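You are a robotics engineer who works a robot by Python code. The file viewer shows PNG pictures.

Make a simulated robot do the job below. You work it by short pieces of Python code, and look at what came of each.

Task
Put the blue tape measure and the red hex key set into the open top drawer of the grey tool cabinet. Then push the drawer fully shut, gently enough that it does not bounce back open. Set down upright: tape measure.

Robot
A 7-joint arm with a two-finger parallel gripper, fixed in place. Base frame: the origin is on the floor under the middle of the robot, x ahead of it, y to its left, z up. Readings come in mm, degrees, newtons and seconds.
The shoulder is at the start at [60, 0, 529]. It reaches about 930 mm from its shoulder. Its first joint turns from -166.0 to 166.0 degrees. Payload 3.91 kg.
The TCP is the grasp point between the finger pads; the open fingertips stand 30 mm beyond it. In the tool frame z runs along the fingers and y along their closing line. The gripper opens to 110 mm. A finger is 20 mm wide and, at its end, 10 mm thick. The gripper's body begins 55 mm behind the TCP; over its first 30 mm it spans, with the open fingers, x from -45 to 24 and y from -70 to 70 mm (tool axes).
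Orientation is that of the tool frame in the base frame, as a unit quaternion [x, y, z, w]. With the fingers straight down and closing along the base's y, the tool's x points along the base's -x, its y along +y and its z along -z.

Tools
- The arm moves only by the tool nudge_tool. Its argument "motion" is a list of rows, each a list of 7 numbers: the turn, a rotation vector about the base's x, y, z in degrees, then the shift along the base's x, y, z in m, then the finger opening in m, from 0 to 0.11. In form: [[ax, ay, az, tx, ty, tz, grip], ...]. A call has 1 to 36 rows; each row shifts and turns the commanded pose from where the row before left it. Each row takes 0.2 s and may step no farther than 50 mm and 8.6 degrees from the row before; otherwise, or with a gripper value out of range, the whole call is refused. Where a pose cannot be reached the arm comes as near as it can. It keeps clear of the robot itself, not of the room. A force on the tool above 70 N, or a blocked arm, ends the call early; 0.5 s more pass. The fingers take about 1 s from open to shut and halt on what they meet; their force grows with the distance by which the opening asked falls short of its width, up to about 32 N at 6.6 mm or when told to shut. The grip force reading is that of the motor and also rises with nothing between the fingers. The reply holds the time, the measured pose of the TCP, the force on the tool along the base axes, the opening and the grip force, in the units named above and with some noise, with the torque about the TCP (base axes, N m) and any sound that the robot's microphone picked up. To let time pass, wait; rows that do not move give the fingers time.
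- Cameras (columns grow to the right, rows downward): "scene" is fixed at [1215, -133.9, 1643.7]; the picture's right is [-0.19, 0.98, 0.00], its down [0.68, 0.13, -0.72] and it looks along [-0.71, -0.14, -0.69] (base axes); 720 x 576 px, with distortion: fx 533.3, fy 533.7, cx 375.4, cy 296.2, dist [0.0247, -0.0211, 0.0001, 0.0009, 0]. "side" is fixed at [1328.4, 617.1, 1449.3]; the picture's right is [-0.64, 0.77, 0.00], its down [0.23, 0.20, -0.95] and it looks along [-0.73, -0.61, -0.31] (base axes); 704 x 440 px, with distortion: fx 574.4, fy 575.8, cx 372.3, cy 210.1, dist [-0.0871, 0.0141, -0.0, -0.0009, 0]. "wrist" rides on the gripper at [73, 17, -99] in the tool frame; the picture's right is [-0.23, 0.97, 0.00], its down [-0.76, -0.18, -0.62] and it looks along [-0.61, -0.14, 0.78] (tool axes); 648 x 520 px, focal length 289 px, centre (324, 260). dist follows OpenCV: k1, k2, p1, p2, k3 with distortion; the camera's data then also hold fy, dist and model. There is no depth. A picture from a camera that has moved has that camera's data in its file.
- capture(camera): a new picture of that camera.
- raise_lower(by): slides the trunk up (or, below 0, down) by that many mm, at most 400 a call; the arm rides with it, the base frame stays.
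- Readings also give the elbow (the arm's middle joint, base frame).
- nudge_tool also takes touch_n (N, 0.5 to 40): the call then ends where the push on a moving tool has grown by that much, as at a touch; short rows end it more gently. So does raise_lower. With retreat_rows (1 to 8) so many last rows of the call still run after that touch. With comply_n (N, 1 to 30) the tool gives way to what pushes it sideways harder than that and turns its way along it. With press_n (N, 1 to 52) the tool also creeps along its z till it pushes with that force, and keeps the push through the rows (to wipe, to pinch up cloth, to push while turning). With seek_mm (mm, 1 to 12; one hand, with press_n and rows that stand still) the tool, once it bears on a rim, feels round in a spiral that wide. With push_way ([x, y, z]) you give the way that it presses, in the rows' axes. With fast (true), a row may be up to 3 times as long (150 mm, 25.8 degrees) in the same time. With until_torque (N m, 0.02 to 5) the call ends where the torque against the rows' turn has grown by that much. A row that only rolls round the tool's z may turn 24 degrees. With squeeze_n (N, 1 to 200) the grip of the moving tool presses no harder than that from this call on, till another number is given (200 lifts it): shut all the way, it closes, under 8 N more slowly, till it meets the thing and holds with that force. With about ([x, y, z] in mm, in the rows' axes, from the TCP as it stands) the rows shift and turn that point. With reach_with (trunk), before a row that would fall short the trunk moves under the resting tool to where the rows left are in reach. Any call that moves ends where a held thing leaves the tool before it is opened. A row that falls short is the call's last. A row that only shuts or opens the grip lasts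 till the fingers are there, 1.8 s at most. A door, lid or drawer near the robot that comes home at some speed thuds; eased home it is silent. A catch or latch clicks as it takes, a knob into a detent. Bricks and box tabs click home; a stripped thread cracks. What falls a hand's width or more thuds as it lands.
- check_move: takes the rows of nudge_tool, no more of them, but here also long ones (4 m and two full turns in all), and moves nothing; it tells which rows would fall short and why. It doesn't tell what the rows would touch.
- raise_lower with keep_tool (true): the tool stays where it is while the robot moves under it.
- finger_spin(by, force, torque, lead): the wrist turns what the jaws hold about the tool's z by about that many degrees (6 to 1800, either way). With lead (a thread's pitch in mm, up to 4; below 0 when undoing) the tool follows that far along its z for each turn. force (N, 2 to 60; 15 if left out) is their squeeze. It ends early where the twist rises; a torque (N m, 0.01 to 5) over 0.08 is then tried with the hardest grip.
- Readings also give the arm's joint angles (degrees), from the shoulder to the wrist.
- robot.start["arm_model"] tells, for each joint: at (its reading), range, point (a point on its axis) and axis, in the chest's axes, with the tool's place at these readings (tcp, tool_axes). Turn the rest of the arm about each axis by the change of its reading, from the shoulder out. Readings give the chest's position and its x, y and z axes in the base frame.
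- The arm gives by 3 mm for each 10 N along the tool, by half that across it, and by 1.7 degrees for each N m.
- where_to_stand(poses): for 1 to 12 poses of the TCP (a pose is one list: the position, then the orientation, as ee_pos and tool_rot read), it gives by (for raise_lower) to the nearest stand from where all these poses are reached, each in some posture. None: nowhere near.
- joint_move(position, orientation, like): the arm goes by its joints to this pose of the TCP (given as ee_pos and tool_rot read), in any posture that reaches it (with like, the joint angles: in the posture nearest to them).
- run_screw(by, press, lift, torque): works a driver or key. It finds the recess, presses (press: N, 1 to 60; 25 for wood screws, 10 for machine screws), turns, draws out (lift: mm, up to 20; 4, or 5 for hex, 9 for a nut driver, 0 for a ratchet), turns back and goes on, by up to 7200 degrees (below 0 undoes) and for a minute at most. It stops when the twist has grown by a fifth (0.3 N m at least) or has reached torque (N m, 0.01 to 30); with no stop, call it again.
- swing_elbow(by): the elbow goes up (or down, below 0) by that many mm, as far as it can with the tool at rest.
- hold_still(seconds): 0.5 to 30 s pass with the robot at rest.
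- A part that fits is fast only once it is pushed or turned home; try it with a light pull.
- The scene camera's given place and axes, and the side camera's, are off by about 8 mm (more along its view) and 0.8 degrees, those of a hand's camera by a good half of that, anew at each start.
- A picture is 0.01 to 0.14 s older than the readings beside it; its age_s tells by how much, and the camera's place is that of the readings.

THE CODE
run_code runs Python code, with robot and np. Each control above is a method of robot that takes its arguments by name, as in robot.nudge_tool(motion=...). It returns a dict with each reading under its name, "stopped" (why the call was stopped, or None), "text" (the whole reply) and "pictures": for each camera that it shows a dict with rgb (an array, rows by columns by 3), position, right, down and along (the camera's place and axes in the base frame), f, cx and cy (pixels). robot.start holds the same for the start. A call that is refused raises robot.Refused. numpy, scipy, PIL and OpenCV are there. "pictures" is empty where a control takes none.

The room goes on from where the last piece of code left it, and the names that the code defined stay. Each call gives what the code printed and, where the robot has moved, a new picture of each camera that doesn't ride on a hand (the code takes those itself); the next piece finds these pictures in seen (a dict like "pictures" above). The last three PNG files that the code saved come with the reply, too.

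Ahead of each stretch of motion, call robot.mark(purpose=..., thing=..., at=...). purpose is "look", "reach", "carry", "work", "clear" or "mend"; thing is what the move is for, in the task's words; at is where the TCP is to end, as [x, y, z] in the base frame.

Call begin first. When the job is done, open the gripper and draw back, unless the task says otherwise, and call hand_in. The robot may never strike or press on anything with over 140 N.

Request:
begin()

```text
The code runs in /workdir/runs/start0.
time_s: 0.0
ee_pos: [312.6, 119.1, 830.6]
tool_rot: [0.0, 1.0, 0.0, -0.002]
force: [0.8, -0.7, -0.4]
torque: [0.01, 0.01, 0.01]
width: 110.2
gripper_force: 0.1
joint angles: [-62.0, -14.5, -25.9, 86.3, -6.6, 106.7, 34.9]
elbow: [44.8, -61.6, 900.0]
trunk travel left (down, up): [-84.0, 106.0]
chest position: [1.1, -0.1, 528.8]
chest axes: [[1.0, 0.0002, -0.0004], [-0.0002, 1.0, -0.0012], [0.0004, 0.0012, 1.0]]
at 0 s; pictures: scene, side
```

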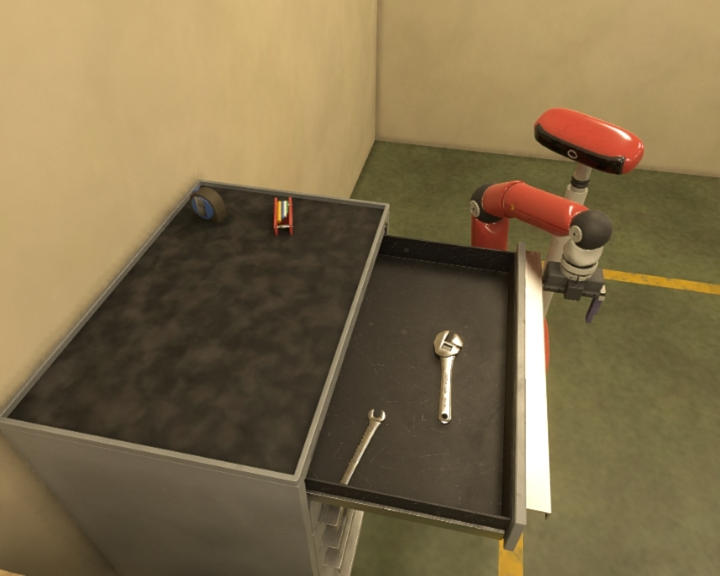

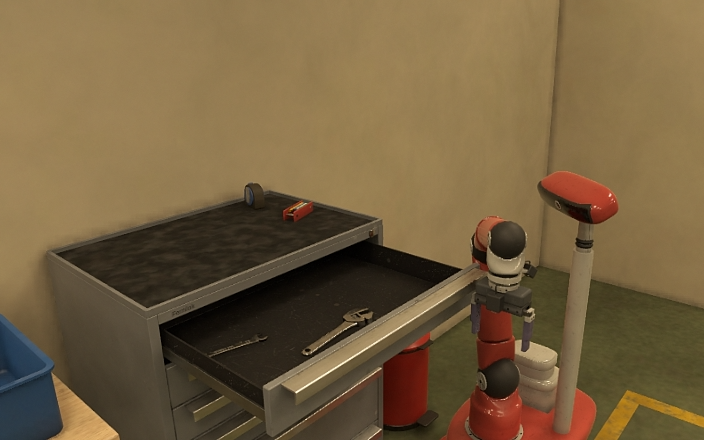

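```python
import numpy as np, cv2, json
from PIL import Image
s=robot.start
print({k:(v if k not in('pictures',) else list(v)) for k,v in s.items()})
for n,p in s['pictures'].items():
    print(n,{k:v for k,v in p.items() if k!='rgb'})
def crop(p,box,sc,name):
    im=Image.fromarray(np.asarray(p['rgb']).astype(np.uint8)).crop(box)
    im=im.resize((im.width*sc,im.height*sc),Image.BICUBIC); im.save(name)
P0=s['pictures']
crop(P0['scene'],(170,160,330,260),6,'a.png')
crop(P0['side'],(220,165,340,245),8,'b.png')
w=robot.capture(camera='wrist')
print({k:v for k,v in w['pictures']['wrist'].items() if k!='rgb'})
Image.fromarray(w['pictures']['wrist']['rgb']).save('c.png')
```

```text
{'stopped': None, 'text': 'time_s: 0.0\nee_pos: [312.6, 119.1, 830.6]\ntool_rot: [0.0, 1.0, 0.0, -0.002]\nforce: [0.8, -0.7, -0.4]\ntorque: [0.01, 0.01, 0.01]\nwidth: 110.2\ngripper_force: 0.1\njoint angles: [-62.0, -14.5, -25.9, 86.3, -6.6, 106.7, 34.9]\nelbow: [44.8, -61.6, 900.0]\ntrunk travel left (down, up): [-84.0, 106.0]\nchest position: [1.1, -0.1, 528.8]\nchest axes: [[1.0, 0.0002, -0.0004], [-0.0002, 1.0, -0.0012], [0.0004, 0.0012, 1.0]]', 'time_s': 0.0, 'ee_pos': [312.6, 119.1, 830.6], 'tool_rot': [0.0, 1.0, 0.0, -0.002], 'force': [0.8, -0.7, -0.4], 'torque': [0.01, 0.01, 0.01], 'width': 110.2, 'gripper_force': 0.1, 'joint angles': [-62.0, -14.5, -25.9, 86.3, -6.6, 106.7, 34.9], 'elbow': [44.8, -61.6, 900.0], 'trunk travel left (down, up)': [-84.0, 106.0], 'chest position': [1.1, -0.1, 528.8], 'chest axes': [[1.0, 0.0002, -0.0004], [-0.0002, 1.0, -0.0012], [0.0004, 0.0012, 1.0]], 'pictures': ['scene', 'wrist', 'side'], 'arm_model': {'at': [-61.98, -14.53, -25.92, 86.31, -6.56, 106.75, 34.92], 'range': [[-164.0, 164.0], [-84.0, 118.0], [-147.0, 147.0], [2.0, 147.0], [-164.0, 164.0], [-115.0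, 115.0], [-172.0, 172.0]], 'point': [[59.8, -0.4, -167.3], [59.8, -0.6, 0.2], [46.5, -25.6, 108.9], [45.7, -62.6, 371.2], [126.1, -11.8, 439.2], [310.8, 116.8, 507.0], [310.7, 116.9, 437.0]], 'axis': [[0.0004, 0.0012, -1.0], [-0.8827, 0.4699, 0.0002], [-0.1183, -0.2226, 0.9677], [-0.5952, 0.796, 0.1103], [0.7856, 0.5474, 0.2884], [-0.572, 0.8203, 0.001], [-0.0004, 0.001, -1.0]], 'slides': [False, False, False, False, False, False, False], 'tcp': [310.7, 117.0, 302.0], 'tool_axes': [[-1.0, 0.0006, 0.0004], [0.0006, 1.0, 0.001], [-0.0004, 0.001, -1.0]]}}
scene {'position': array([1215. , -133.9, 1643.7]), 'right': array([-0.1909,  0.9816,  0.    ]), 'down': array([ 0.6783,  0.1319, -0.7229]), 'along': array([-0.7096, -0.138 , -0.691 ]), 'f': 533.3, 'cx': 375.4, 'cy': 296.2, 'fy': 533.7, 'dist': array([ 0.0247, -0.0211,  0.0001,  0.0009,  0.    ]), 'model': 'radial', 'age_s': 0.044}
wrist {'position': array([238.7, 136. , 929.1]), 'right': array([ 0.2278,  0.9738, -0.0023]), 'down': array([ 0.763 , -0.177 ,  0.6216]), 'along': array([ 0.6049, -0.1433, -0.7833]), 'f': 289.2, 'cx': 324.0, 'cy': 260.0, 'age_s': 0.045}
side {'position': array([1328.4,  617.1, 1449.3]), 'right': array([-0.6429,  0.766 ,  0.    ]), 'down': array([ 0.2348,  0.197 , -0.9519]), 'along': array([-0.7291, -0.612 , -0.3065]), 'f': 574.4, 'cx': 372.3, 'cy': 210.1, 'fy': 575.8, 'dist': array([-0.0871,  0.0141, -0.    , -0.0009,  0.    ]), 'model': 'radial', 'age_s': 0.034}
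{'position': array([238.7, 136. , 929.1]), 'right': array([ 0.2278,  0.9738, -0.0023]), 'down': array([ 0.763 , -0.177 ,  0.6216]), 'along': array([ 0.6049, -0.1433, -0.7833]), 'f': 289.2, 'cx': 324.0, 'cy': 260.0, 'age_s': 0.045}
at 0 s; pictures: a.png, b.png, c.png
```

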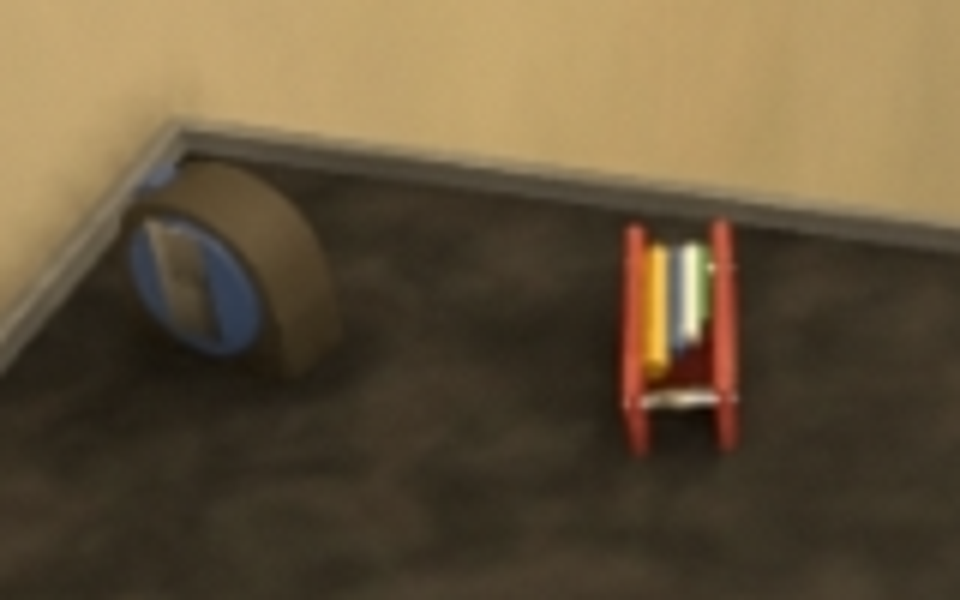

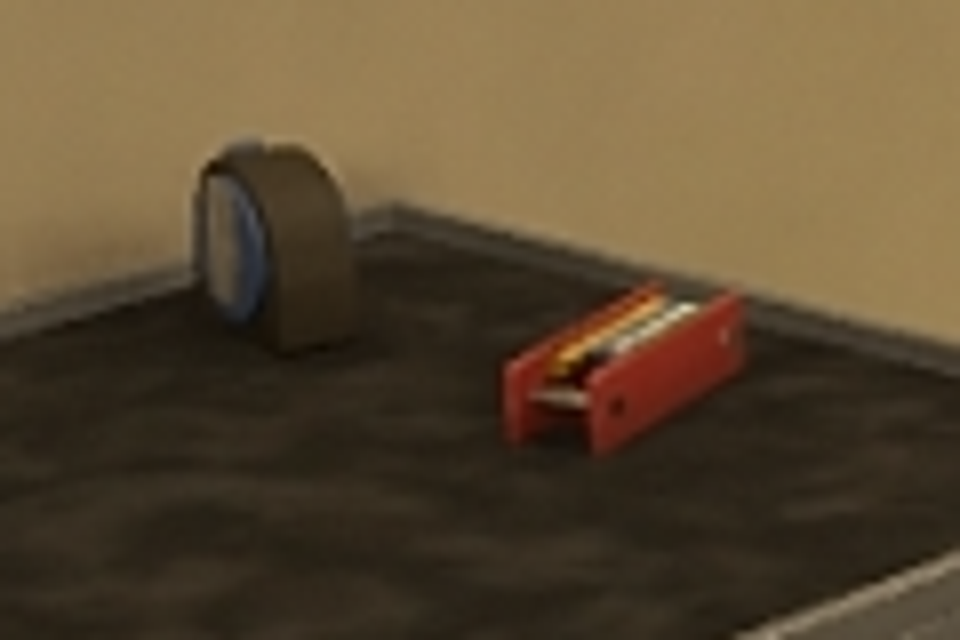

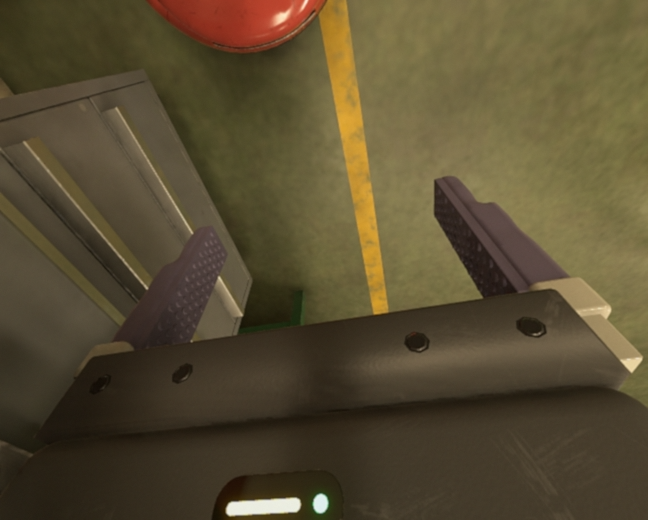

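```python
from PIL import ImageDraw
def gcrop(p,box,sc,name,step=10,gain=1.0,pts=None):
    a=np.clip(255*(np.asarray(p['rgb']).astype(float)/255)**(1/gain),0,255).astype(np.uint8)
    im=Image.fromarray(a).crop(box)
    im=im.resize((im.width*sc,im.height*sc),Image.BICUBIC)
    d=ImageDraw.Draw(im)
    for x in range((box[0]//step+1)*step,box[2],step):
        X=(x-box[0]+.5)*sc; d.line([(X,0),(X,8)],fill=(0,255,255)); d.text((X-8,10),str(x),fill=(0,255,255))
    for y in range((box[1]//step+1)*step,box[3],step):
        Y=(y-box[1]+.5)*sc; d.line([(0,Y),(8,Y)],fill=(0,255,255)); d.text((10,Y-5),str(y),fill=(0,255,255))
    if pts is not None:
        for q in pts:
            X=(q[0]-box[0]+.5)*sc;Y=(q[1]-box[1]+.5)*sc
            d.ellipse([X-2,Y-2,X+2,Y+2],fill=(0,255,0))
    im.save(name)
def Km(p): return np.array([[p['f'],0,p['cx']],[0,p.get('fy',p['f']),p['cy']],[0,0,1.]])
def ray(p,uv):
    d=np.array(p.get('dist',np.zeros(5)),float)
    x,y=cv2.undistortPoints(np.array([[uv]],float),Km(p),d)[0,0]
    r=np.array(p['right'])*x+np.array(p['down'])*y+np.array(p['along'])
    return np.array(p['position'],float),r/np.linalg.norm(r)
def proj(p,X):
    X=np.atleast_2d(np.array(X,float))-p['position']
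    c=X@np.array([p['right'],p['down'],p['along']]).T
    return cv2.projectPoints(c,np.zeros(3),np.zeros(3),Km(p),np.array(p.get('dist',np.zeros(5)),float))[0][:,0]
def tri(*obs):
    A=np.zeros((3,3));b=np.zeros(3);rs=[ray(p,uv) for p,uv in obs]
    for o,r in rs:
        M=np.eye(3)-np.outer(r,r);A+=M;b+=M@o
    X=np.linalg.solve(A,b)
    return X.round(1),[round(float(np.linalg.norm(np.cross(X-o,r))),1) for o,r in rs]
def onz(p,uv,z):
    o,r=ray(p,uv);return (o+r*(z-o[2])/r[2]).round(1)
SC,SD=P0['scene'],P0['side']
gcrop(SC,(270,190,620,576),3,'a.png',20,1.4)
gcrop(SD,(130,190,550,440),3,'b.png',20,1.4)
```

```text
at 0 s; pictures: a.png, b.png
```

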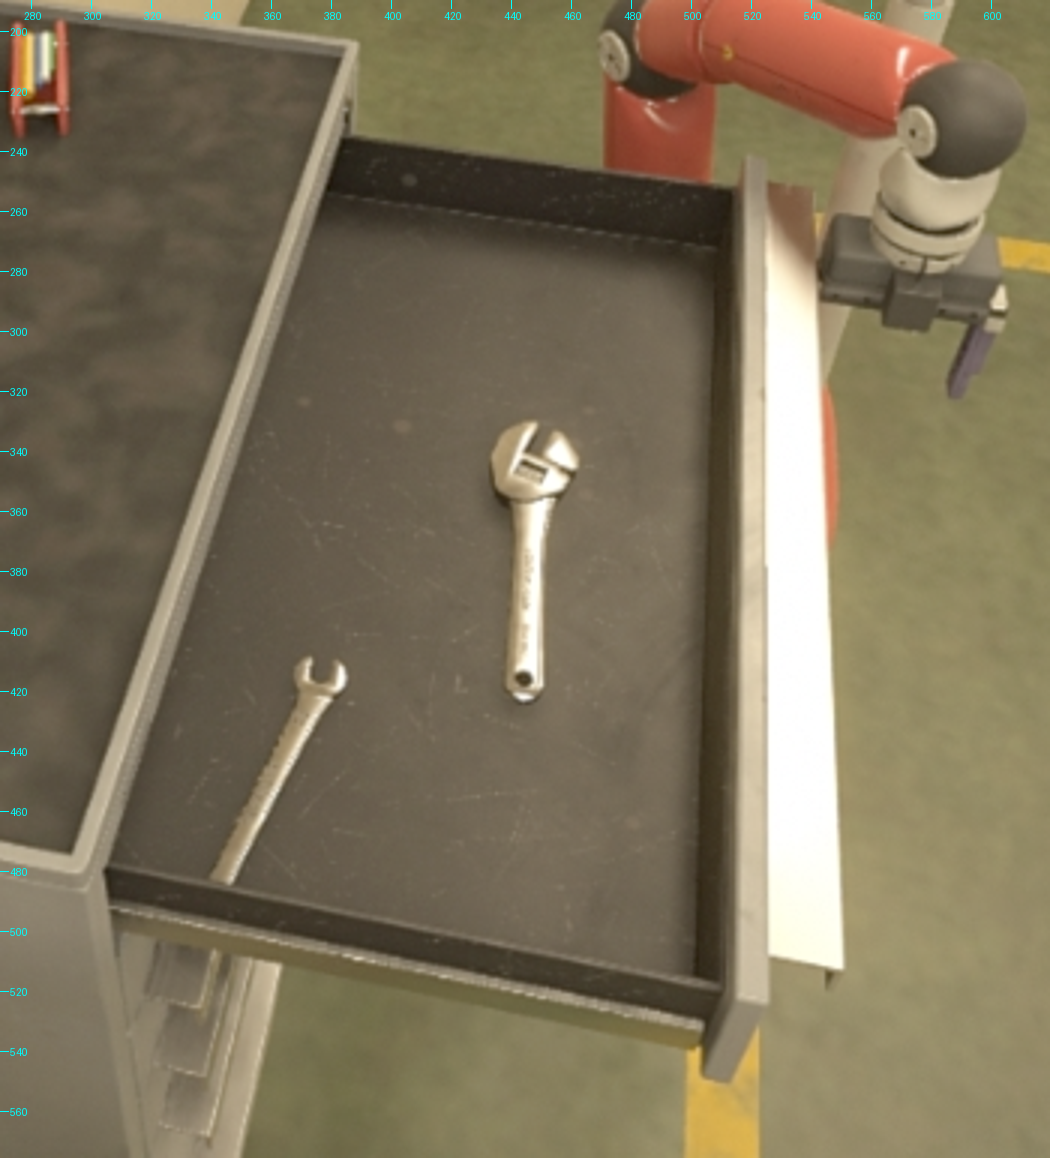

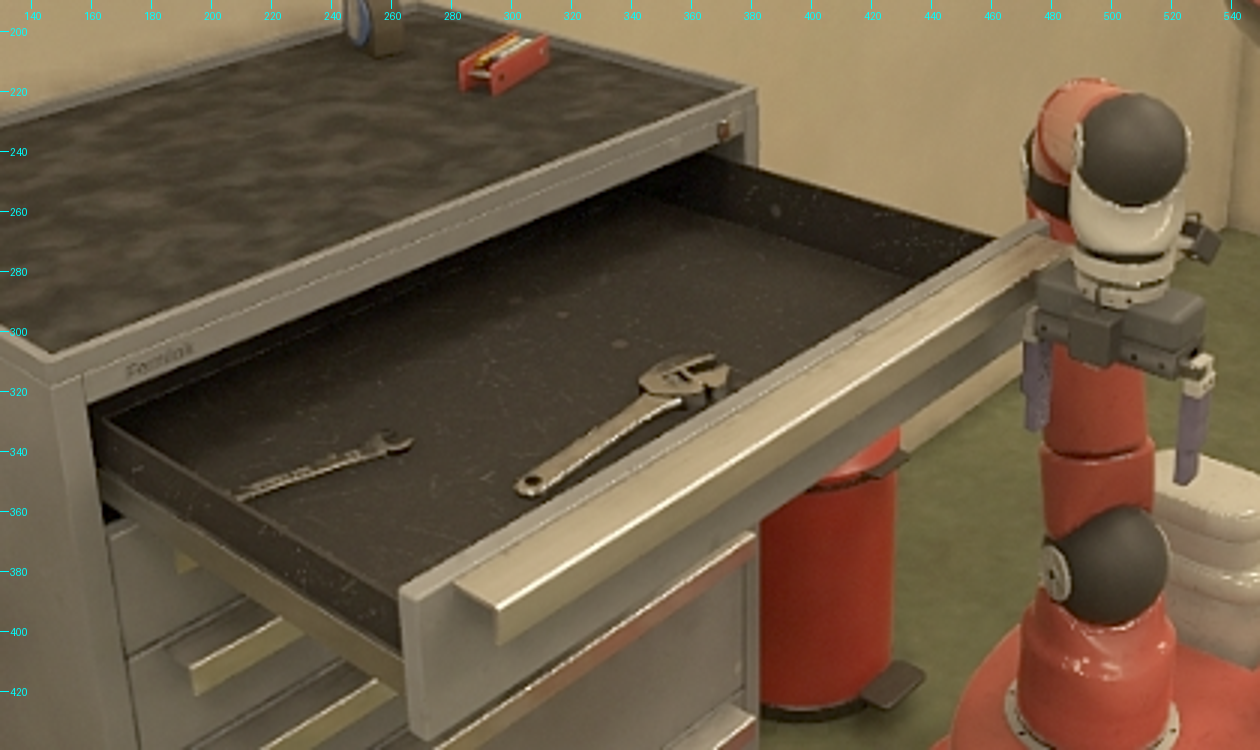

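```python
a=lambda x,y:(270+x/3-.5,190+y/3-.5)
b=lambda x,y:(130+x/3-.5,190+y/3-.5)
a6=lambda x,y:(170+x/6-.5,160+y/6-.5)
b8=lambda x,y:(220+x/8-.5,165+y/8-.5)
C={'cab front near top':(a(358,43),b(756,87)),
'cab front far top':(a(85,874),b(50,364)),
'cab back near top':(a6(178,120),b8(393,203)),
'cab back far top':((-1,419),(47,252)),
'panel far top outer':(a(768,1003),b(416,596)),
'panel far top inner':(a(738,998),b(399,587)),
'panel far bottom outer':(a(728,1083),b(424,742)),
'panel near top outer':(a(766,158),b(1048,224)),
'handle far outer':(a(844,968),b(497,608)),
'wrench hole':(a(524,678),b(533,481)),
'spot':(a(402,426),b(620,344)),
'spot2':(a(409,180),b(776,211)),
'spanner jaw':(a(321,680),b(390,441)),
'lock':(a(349,112),b(724,130)),
'finger +y tip':(a(957,397),b(1184,484)),
'hex far +y top':(a6(729,418),b8(594,378)),
'hex far +y bot':(a6(729,452),b8(598,458)),
'hex far -y top':(a6(634,420),b8(510,364)),
'hex far -y bot':(a6(638,456),b8(514,444)),
'hex near +y top':(a6(722,220),b8(738,292)),
'hex near -y top':(a6(635,225),b8(657,282)),
'tape corner bot':(a6(293,379),b8(282,354)),
'tape corner bot2':(a6(343,335),b8(358,335)),
'tape button':(a6(160,175),b8(243,147)),
}
for k,(u,v) in C.items(): print(k,*tri((SC,u),(SD,v)))
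print(proj(SC,[312.6,119.1+60,800.6]),a(957,397),proj(SD,[[312.6,119.1+60,800.6],[312.6,59.1,800.6]]),b(1184,484),b(1035,430))
```

```text
cab front near top [ 200.8 -299.   956.2] [2.2, 2.2]
cab front far top [ 881.6 -306.5  951.1] [3.3, 3.3]
cab back near top [ 189.4 -769.   951.7] [3.1, 3.1]
cab back far top [ 871.9 -788.   940.8] [1.9, 1.9]
panel far top outer [861.4   8.8 915.8] [6.4, 6.4]
panel far top inner [861.6  -4.5 915.4] [6.3, 6.3]
panel far bottom outer [861.6   6.7 822.6] [6.0, 6.0]
panel near top outer [227.   13.4 915.8] [5.4, 5.4]
handle far outer [836.9  44.1 912.1] [5.7, 5.7]
wrench hole [ 660.3 -115.8  841.2] [5.1, 5.1]
spot [ 468.3 -218.1  832.5] [4.4, 4.4]
spot2 [ 234.6 -250.   859.6] [4.2, 4.2]
spanner jaw [ 682.8 -233.6  837. ] [4.3, 4.3]
lock [ 249.7 -296.2  928.8] [3.6, 3.6]
finger +y tip [308.7 178.5 783.1] [9.5, 9.5]
hex far +y top [ 351.8 -480.8  972.4] [5.3, 5.3]
hex far +y bot [ 339.6 -489.8  942.4] [1.1, 1.1]
hex far -y top [ 360.4 -512.7  973. ] [5.1, 5.1]
hex far -y bot [ 349.8 -520.6  943.4] [0.9, 0.9]
hex near +y top [ 241.6 -520.4  972.8] [0.2, 0.2]
hex near -y top [ 251.8 -551.2  973.1] [0.0, 0.0]
tape corner bot [ 336.8 -658.1  946.1] [1.6, 1.6]
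tape corner bot2 [ 308.7 -649.6  947.9] [1.1, 1.1]
tape button [ 310.7 -706.3 1010.1] [2.1, 2.1]
[[593.16669121 313.77456985]] (588.5, 321.83333333333337) [[521.57032415 348.08644281]
 [472.75178682 330.22632443]] (524.1666666666667, 350.83333333333337) (474.5, 332.83333333333337)
at 0 s; pictures: none, as the robot has not moved
```

```python
def avg(cam,n=8):
    ps=[robot.capture(camera=cam)['pictures'][cam] for i in range(n)]
    p=dict(ps[-1]);p['rgb']=np.mean([q['rgb'].astype(float) for q in ps],0)
    return p
SC=avg('scene');SD=avg('side');W0=avg('wrist',3)
gcrop(SC,(180,172,240,232),16,'a.png',5,1.6)
gcrop(SD,(232,172,280,220),20,'b.png',5,1.6)
gcrop(SD,(450,200,560,380),6,'c.png',10,1.3)
print(robot.capture(camera='side')['text'])
```

```text
taken
at 0 s; pictures: a.png, b.png, c.png
```

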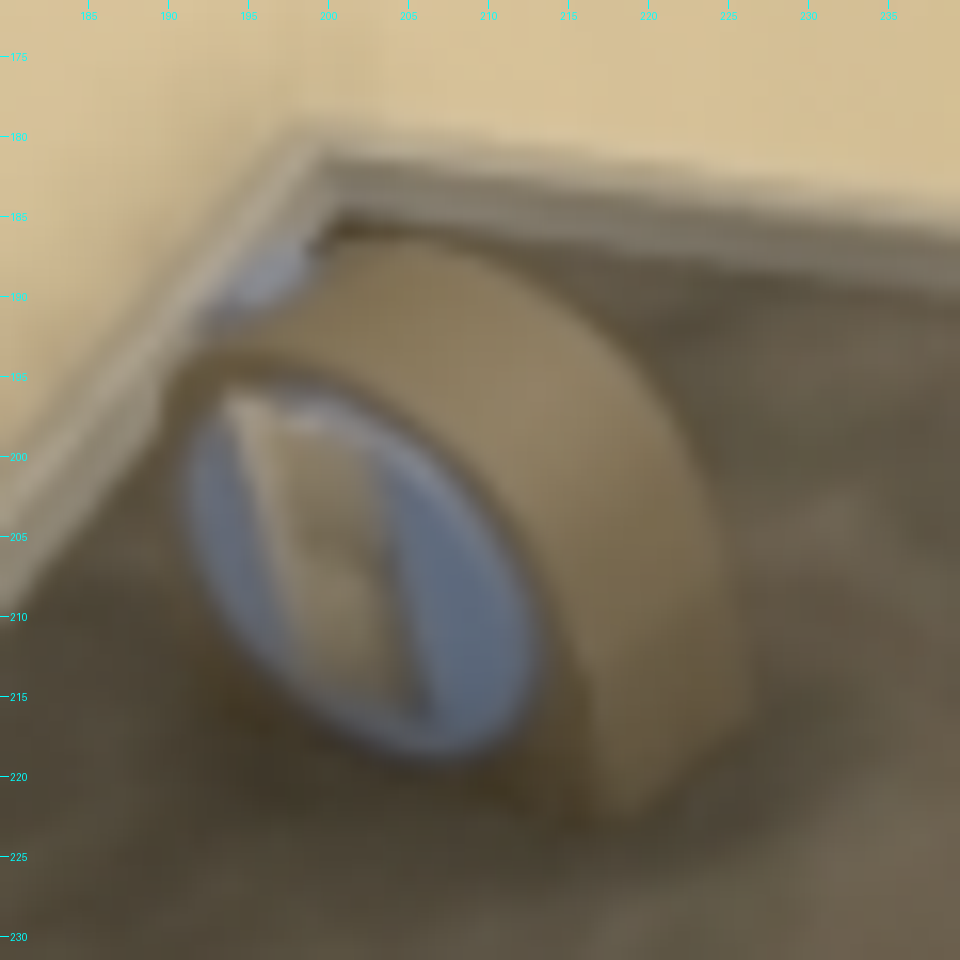

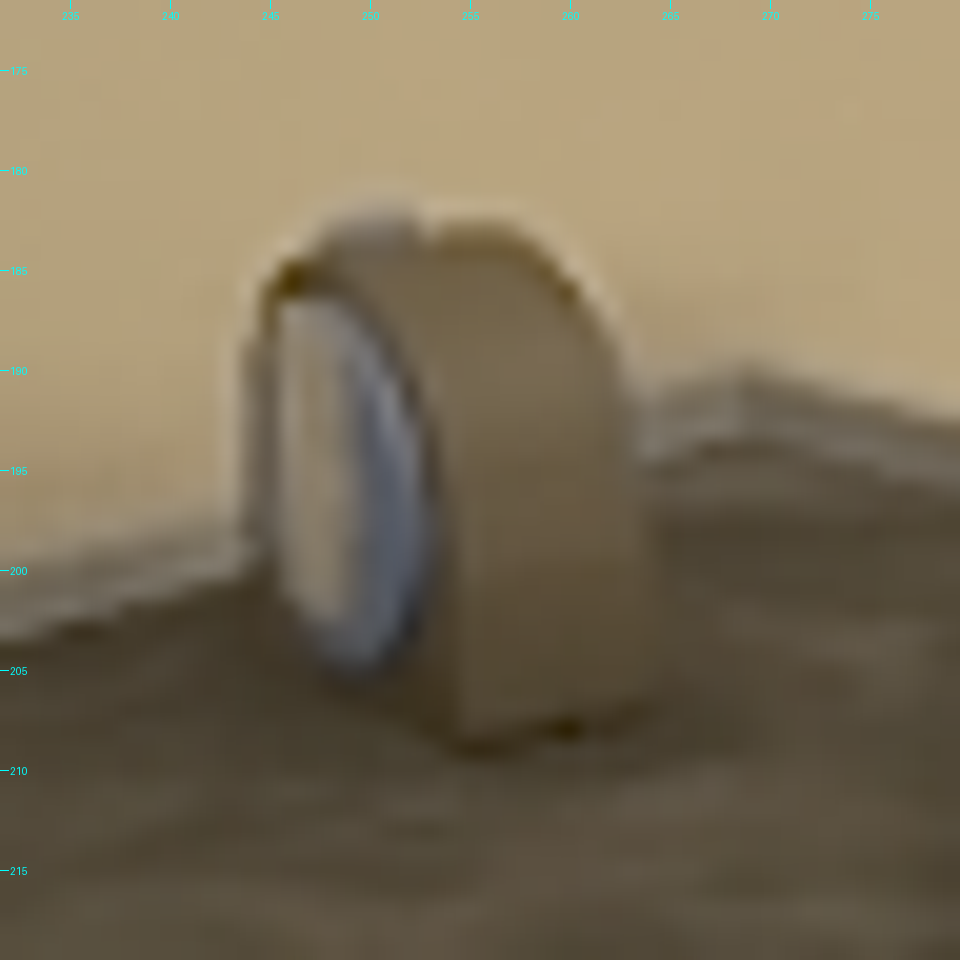

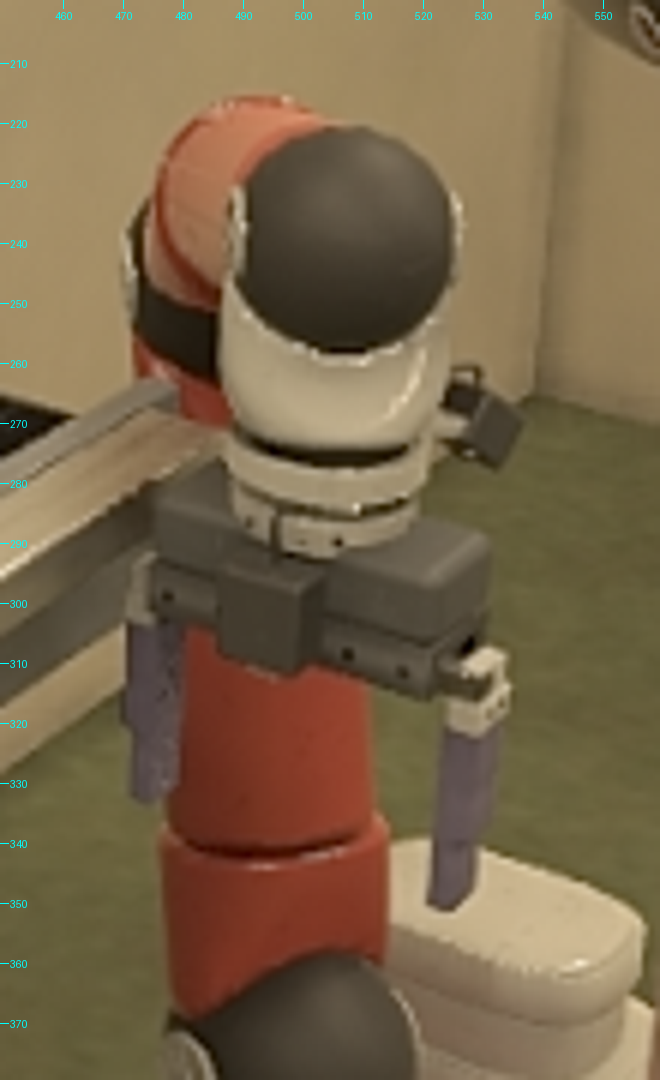

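```python
def sheet(p,centers,name,r=10,sc=14,cols=4,gain=1.5):
    a=np.clip(255*(np.asarray(p['rgb']).astype(float)/255)**(1/gain),0,255).astype(np.uint8)
    I=Image.fromarray(a);n=len(centers);S=(2*r+1)*sc
    out=Image.new('RGB',(cols*(S+4),((n+cols-1)//cols)*(S+4)))
    for i,(k,c) in enumerate(centers):
        x0,y0=int(round(c[0]))-r,int(round(c[1]))-r
        im=I.crop((x0,y0,x0+2*r+1,y0+2*r+1)).resize((S,S),Image.BICUBIC);d=ImageDraw.Draw(im)
        X=(c[0]-x0+.5)*sc;Y=(c[1]-y0+.5)*sc
        d.ellipse([X-2,Y-2,X+2,Y+2],fill=(0,255,0));d.text((3,3),f"{k} {c[0]:.1f},{c[1]:.1f}",fill=(0,255,255))
        out.paste(im,((i%cols)*(S+4),(i//cols)*(S+4)))
    out.save(name)
ks=list(C)[:16]
sheet(SC,[(k,C[k][0]) for k in ks],'a.png')
sheet(SD,[(k,C[k][1]) for k in ks],'b.png')
gcrop(SC,(460,170,630,335),6,'c.png',10,1.3)
```

```text
at 0 s; pictures: a.png, b.png, c.png
```

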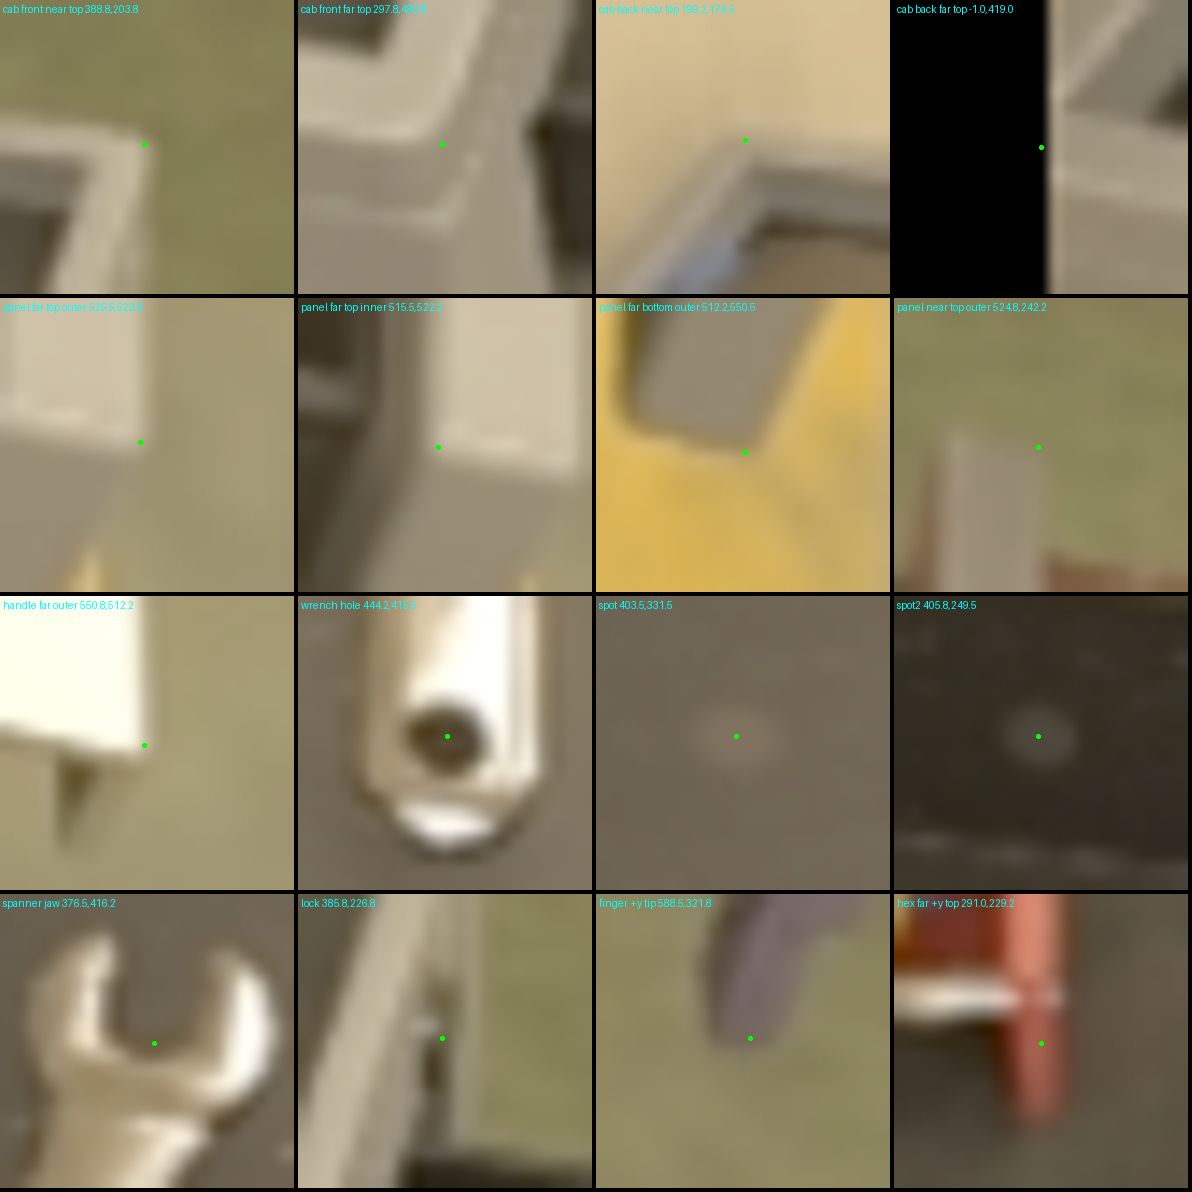

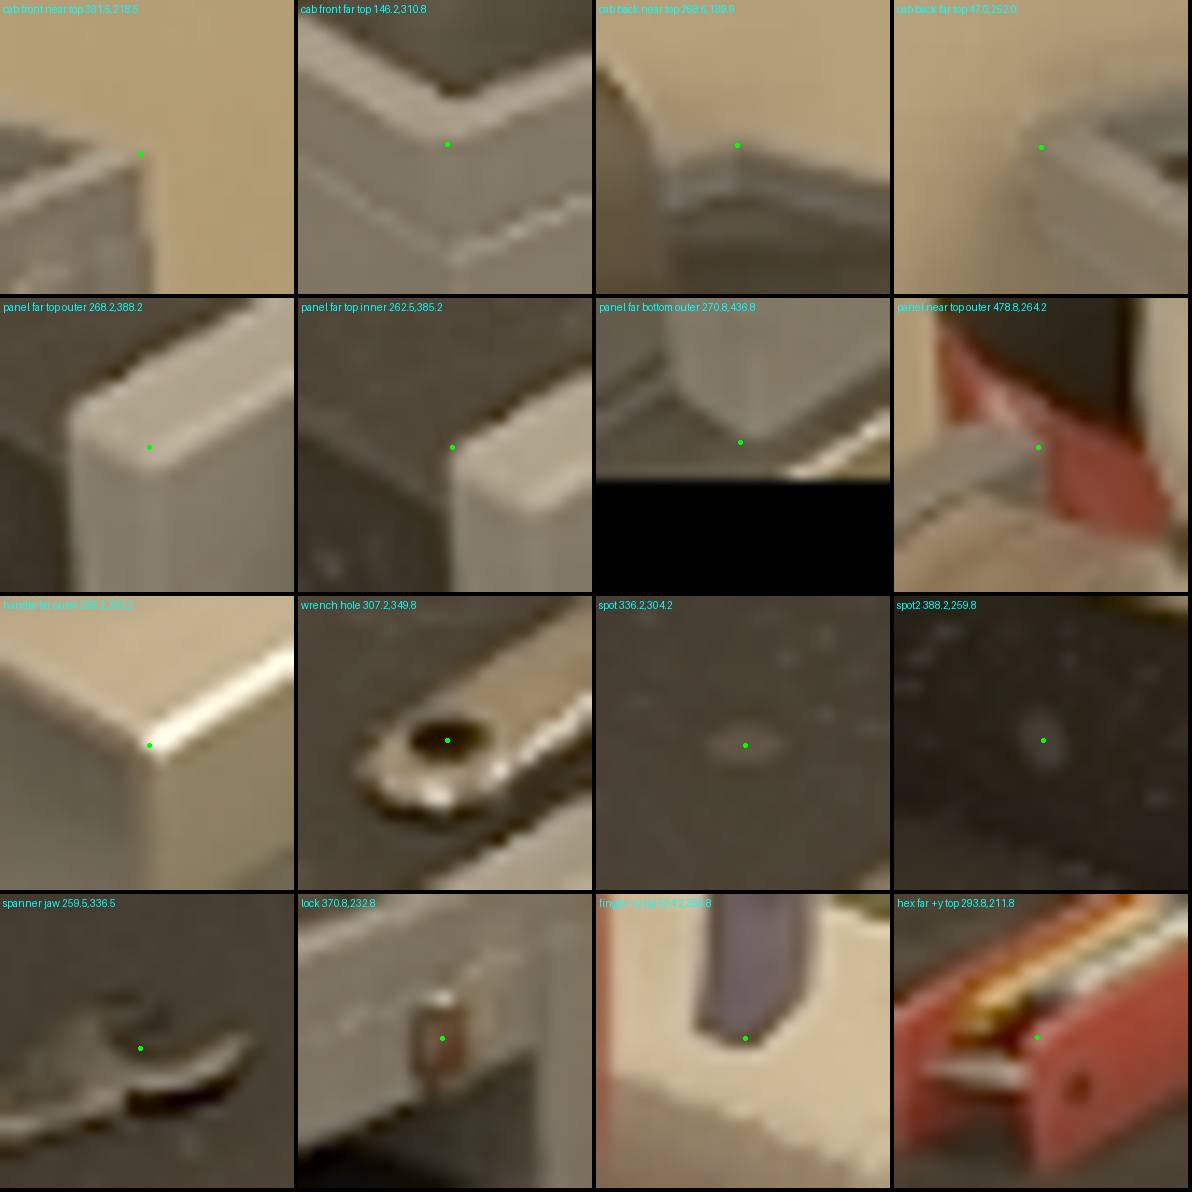

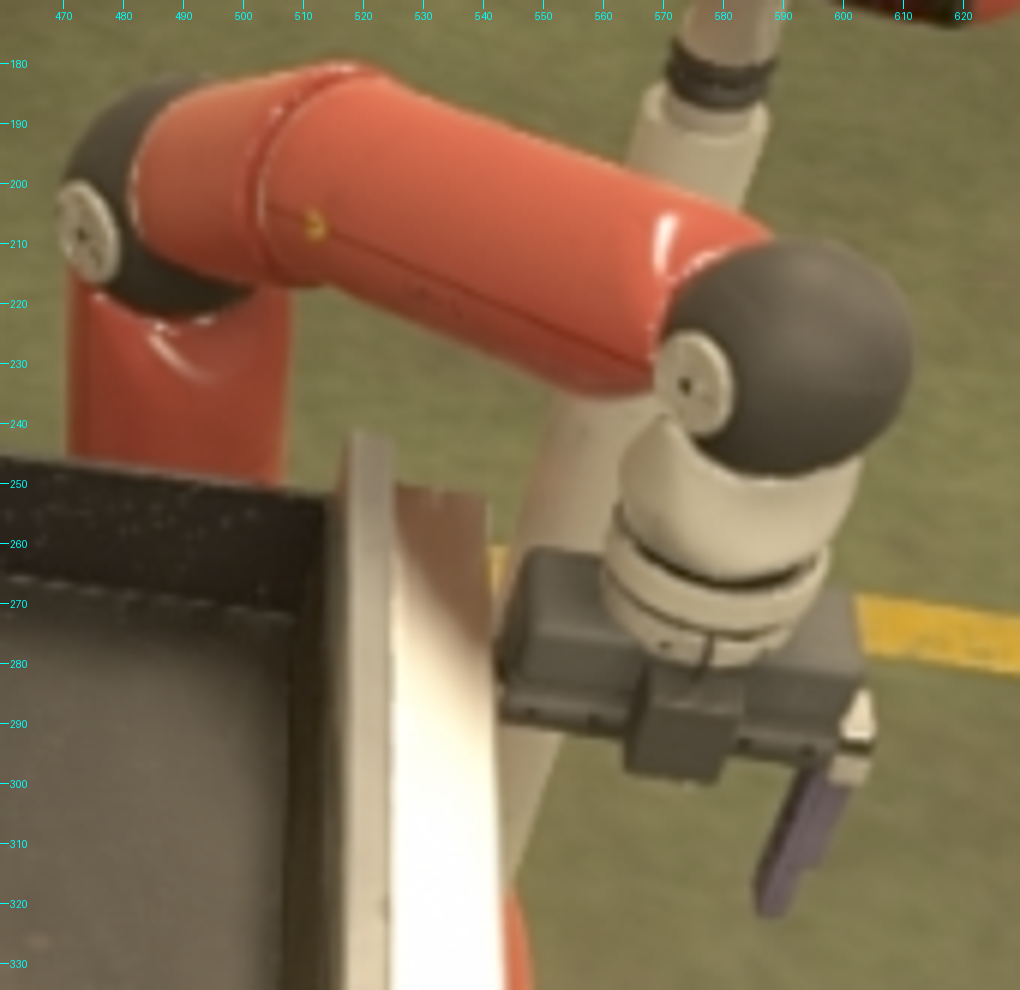

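```python
from scipy.optimize import least_squares
from scipy.spatial.transform import Rotation as Ro
def adj(p,d):
    q=dict(p);R=Ro.from_rotvec(np.radians(d[3:])).as_matrix()
    q['position']=np.array(p['position'])+d[:3]
    for k in('right','down','along'): q[k]=R@np.array(p[k])
    return q
# robot points: (cam, X, uv, sigma)
RP=[(0,[312.,118.9,1035.6],(591.5,229.5),.8),(1,[312.,118.9,1035.6],(507,239.2),.8),
(0,[44.8,-61.6,900],(490.2,202),1.2),(0,[312.7,179.1,800.6],(588.2,320.3),.8),(1,[312.7,179.1,800.6],(524.8,350),.8),(1,[312.7,59.1,800.6],(475.3,332),.8)]
names=['ox','oy','zt','psi','W','D','pm','py','pz','pt','ph']
g0=np.array([200,-299,956,0,680,475,22,312,916,14,93.])
def cabpts(g):
    ox,oy,zt,psi,W,D,pm,py,pz,pt,ph=g
    L=np.array([[0,0,zt],[W,0,zt],[0,-D,zt],[W,-D,zt],[W-pm,py,pz],[W-pm,py-pt,pz],[W-pm,py,pz-ph],[pm,py,pz]])
    return Ro.from_euler('z',psi,degrees=True).apply(L)+[ox,oy,0]
OB=[((389.3,203.4),(381.8,218.3)),((297.5,481.0),(146.2,311.0)),((198.8,179.3),(268.6,189.3)),(None,(46,251.5)),
((525.9,524.5),(268.2,389.9)),((514.9,523.0),(262.2,385.8)),((512.9,550.8),(271.5,436.8)),((525.3,242.2),(479.2,263.8))]
FP=[((444.2,415.8),(307.0,349.7)),((403.6,331.6),(336.2,304.2)),((405.9,249.5),(388.1,259.8)),((551,513),(295.5,392.6))]
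f0=np.concatenate([tri((SC,u),(SD,v))[0] for u,v in FP])
def res(x):
    cs=[adj(SC,x[:6]),adj(SD,x[6:12])];r=[x[:3]/6,x[3:6]/.55,x[6:9]/6,x[9:12]/.55]
    for c,X,uv,sg in RP: r.append((proj(cs[c],X)[0]-uv)/sg)
    for X,o in zip(cabpts(x[12:23]),OB):
        for c in(0,1):
            if o[c] is not None: r.append((proj(cs[c],X)[0]-o[c])/.6)
    for X,o in zip(x[23:].reshape(-1,3),FP):
        for c in(0,1): r.append((proj(cs[c],X)[0]-o[c])/.4)
    return np.concatenate(r)
sol=least_squares(res,np.r_[np.zeros(12),g0,f0]);x=sol.x
np.set_printoptions(suppress=True,precision=2,linewidth=160)
print(sol.cost,x[:12]);print(dict(zip(names,x[12:23].round(1))));print(x[23:].reshape(-1,3));print(cabpts(x[12:23]))
print(np.sqrt(np.diag(np.linalg.inv(sol.jac.T@sol.jac)))[12:23])
dSC,dSD=x[:6],x[6:12];SCa,SDa=adj(SC,dSC),adj(SD,dSD)
for k,(u,v) in list(C.items())[9:]: print(k,*tri((SCa,u),(SDa,v)))
gcrop(SC,(260,190,310,240),19,'a.png',5,1.6)
gcrop(SD,(275,190,320,230),22,'b.png',5,1.6)
```

```text
5.796958481295271 [-2.17  2.89 -0.46  0.8   0.42  0.41  1.15 -4.06 -0.1  -0.49 -0.1  -0.16]
{'ox': np.float64(211.7), 'oy': np.float64(-291.1), 'zt': np.float64(970.0), 'psi': np.float64(-0.1), 'W': np.float64(677.0), 'D': np.float64(457.0), 'pm': np.float64(23.3), 'py': np.float64(307.4), 'pz': np.float64(930.5), 'pt': np.float64(14.1), 'ph': np.float64(87.4)}
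[[ 669.74 -107.46  861.  ]
 [ 480.74 -208.46  851.59]
 [ 248.26 -242.07  876.41]
 [ 841.39   49.56  927.97]]
[[ 211.74 -291.12  970.04]
 [ 888.73 -292.42  970.04]
 [ 210.86 -748.16  970.04]
 [ 887.85 -749.46  970.04]
 [ 866.05   15.07  930.54]
 [ 866.03    1.02  930.54]
 [ 866.05   15.07  843.11]
 [ 235.6    16.28  930.54]]
[3.11 2.09 2.12 0.22 2.89 2.5  0.81 1.54 1.71 0.81 1.23]
wrench hole [ 669.  -107.6  860.5] [0.2, 0.2]
spot [ 480.6 -208.7  851.6] [0.1, 0.1]
spot2 [ 247.9 -242.2  876.2] [0.3, 0.3]
spanner jaw [ 692.8 -222.   857.8] [0.0, 0.0]
lock [ 262.4 -288.3  943.7] [0.7, 0.7]
finger +y tip [316.5 179.6 799.3] [0.6, 0.6]
hex far +y top [ 367.3 -466.9  988.4] [4.7, 4.7]
hex far +y bot [ 355.9 -475.3  959.3] [0.4, 0.4]
hex far -y top [ 376.7 -497.6  989.4] [4.8, 4.8]
hex far -y bot [ 366.7 -504.9  960.8] [0.5, 0.5]
hex near +y top [ 257.9 -507.1  988.1] [0.1, 0.1]
hex near -y top [ 268.8 -536.8  988.7] [0.2, 0.2]
tape corner bot [ 356.9 -637.1  964.8] [0.5, 0.5]
tape corner bot2 [ 328.6 -629.7  966. ] [0.1, 0.1]
tape button [ 330.7 -685.4 1026.6] [0.0, 0.0]
at 0 s; pictures: a.png, b.png
```

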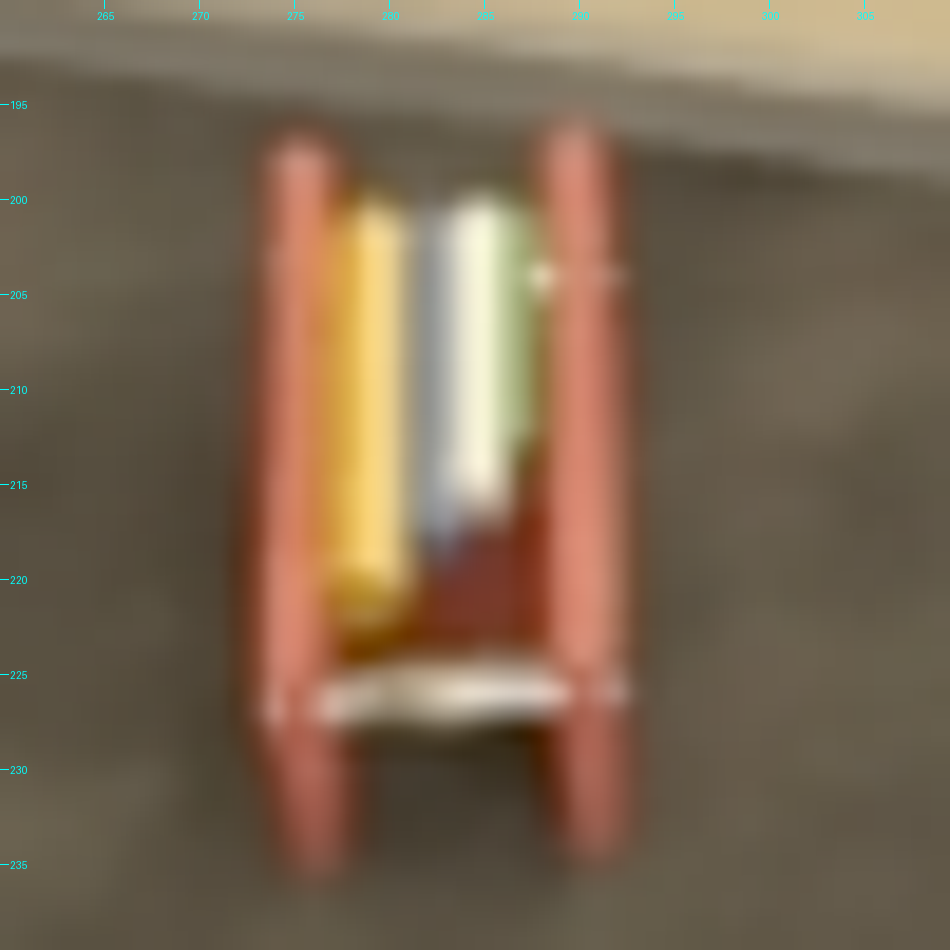

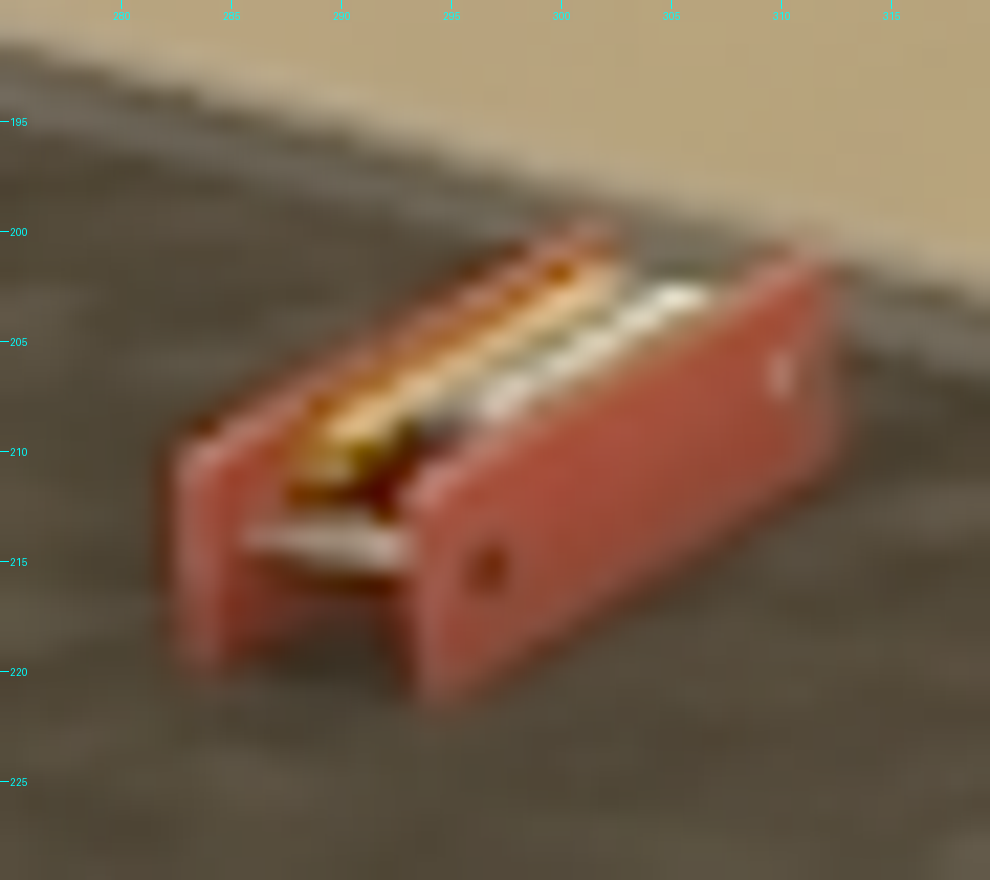

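```python
s16=lambda L:np.array(L)/16+[179.5,171.5]
d20=lambda L:np.array(L)/20+[231.5,171.5]
blueS=s16([(185,490),(205,420),(290,380),(380,415),(470,495),(525,580),(545,660),(515,735),(430,765),(330,730),(250,660),(200,570)])
blueD=d20([(435,520),(415,420),(375,340),(420,610),(370,668),(320,650)])
farS=s16([(340,243),(420,238),(500,262),(580,310),(650,375),(700,460)])
nearS=s16([(162,420),(175,375),(240,350),(330,365),(420,415),(500,490),(555,590)])
farD=d20([(450,222),(500,222),(560,265),(610,340),(630,410)])
nearD=d20([(300,262),(350,290),(400,355),(435,440),(262,300),(245,400)])
th=np.linspace(0,2*np.pi,721)
def circ(g,off,r):
    c=np.array(g[:3]);n=np.array([np.cos(np.radians(g[3])),np.sin(np.radians(g[3])),0]);u=np.cross([0,0,1],n)
    return c+off*n+r*(np.outer(np.cos(th),u)+np.outer(np.sin(th),[0,0,1]))
def sd(p,X,pts):
    cn=proj(p,X).astype(np.float32)
    P=proj(p,X);out=[]
    for q in pts:
        i=np.argmin(np.linalg.norm(P[:-1]-q,axis=1));t=P[i+1]-P[i];t/=np.linalg.norm(t);d=q-P[i];out.append(t[0]*d[1]-t[1]*d[0])
    return np.array(out)
def rt(g):
    R,T,rb=g[4:7]
    return np.r_[sd(SCa,circ(g,T/2+.5,rb),blueS),sd(SDa,circ(g,T/2+.5,rb),blueD),sd(SCa,circ(g,-T/2,R),farS),sd(SCa,circ(g,T/2,R),nearS),sd(SDa,circ(g,-T/2,R),farD),sd(SDa,circ(g,T/2,R),nearD)]
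so=least_squares(rt,[332,-667,995,-15,34,30,28]);print(so.x,so.cost)
s19=lambda x,y:(259.5+x/19,189.5+y/19); d22=lambda x,y:(274.5+x/22,189.5+y/22)
for k,u,v in[('pin far +y',s19(622,692),d22(487,568)),('pin near +y',s19(618,275),d22(781,372)),('near +y top',s19(574,125),d22(808,255)),('near -y top',s19(300,140),d22(588,222)),('far+y bot',s19(596,858),d22(440,705)),('far -y bot',s19(315,878),d22(208,675))]:
    print(k,*tri((SCa,u),(SDa,v)))
def onx(p,uv,x):
    o,r=ray(p,uv);return (o+r*(x-o[0])/r[0]).round(1)
def ony(p,uv,y):
    o,r=ray(p,uv);return (o+r*(y-o[1])/r[1]).round(1)
print('near wall foot',onz(SCa,a(330,195),851.6),onz(SCa,a(716,246),851.6))
print('near wall top',onx(SCa,a(345,137),246),onx(SCa,a(733,186),246),onx(SDa,b(990,237),246),onx(SDa,b(715,153),246))
print('rail bottom',ony(SDa,b(88,404),-292),ony(SDa,b(700,152),-291.5),ony(SDa,b(400,277),-292))
print('handle lip',ony(SDa,b(499,644),49.5),'handle near',onz(SCa,a(812,189),928))
print('wrench',[onz(SCa,a(*q),860) for q in[(490,465),(580,462),(530,422),(524,702)]])
print('spanner',[onz(SCa,a(*q),855) for q in[(308,657),(348,675),(222,880)]])
```

```text
[ 335.85 -666.38  995.52  -11.49   33.15   30.81   28.37] 2.5578330354588386
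pin far +y [ 346.9 -474.2  975.6] [0.1, 0.1]
pin near +y [ 273.3 -498.3  978.3] [0.6, 0.6]
near +y top [ 259.5 -507.   988.7] [0.5, 0.5]
near -y top [ 270.5 -536.2  989.9] [0.1, 0.1]
far+y bot [ 354.8 -475.9  959.2] [0.7, 0.7]
far -y bot [ 366.5 -504.5  960.2] [0.6, 0.6]
near wall foot [ 249.5 -303.5  851.6] [246.6  -5.4 851.6]
near wall top [ 246.  -293.7  907.1] [246.   -3.8 909.5] [246.  -29.3 909. ] [ 246.  -312.1  912.8]
rail bottom [ 867.7 -292.   934.6] [ 289.9 -291.5  931.5] [ 618.7 -292.   932.2]
handle lip [842.4  49.5 907.5] handle near [261.7  48.3 928. ]
wrench [array([ 510.4, -146.4,  860. ]), array([495.3, -89.2, 860. ]), array([ 466.7, -124.8,  860. ]), array([ 684.5, -105.9,  860. ])]
spanner [array([ 677.1, -232.9,  855. ]), array([ 684.4, -207.7,  855. ]), array([ 821.6, -248.9,  855. ])]
at 0 s; pictures: none, as the robot has not moved
```

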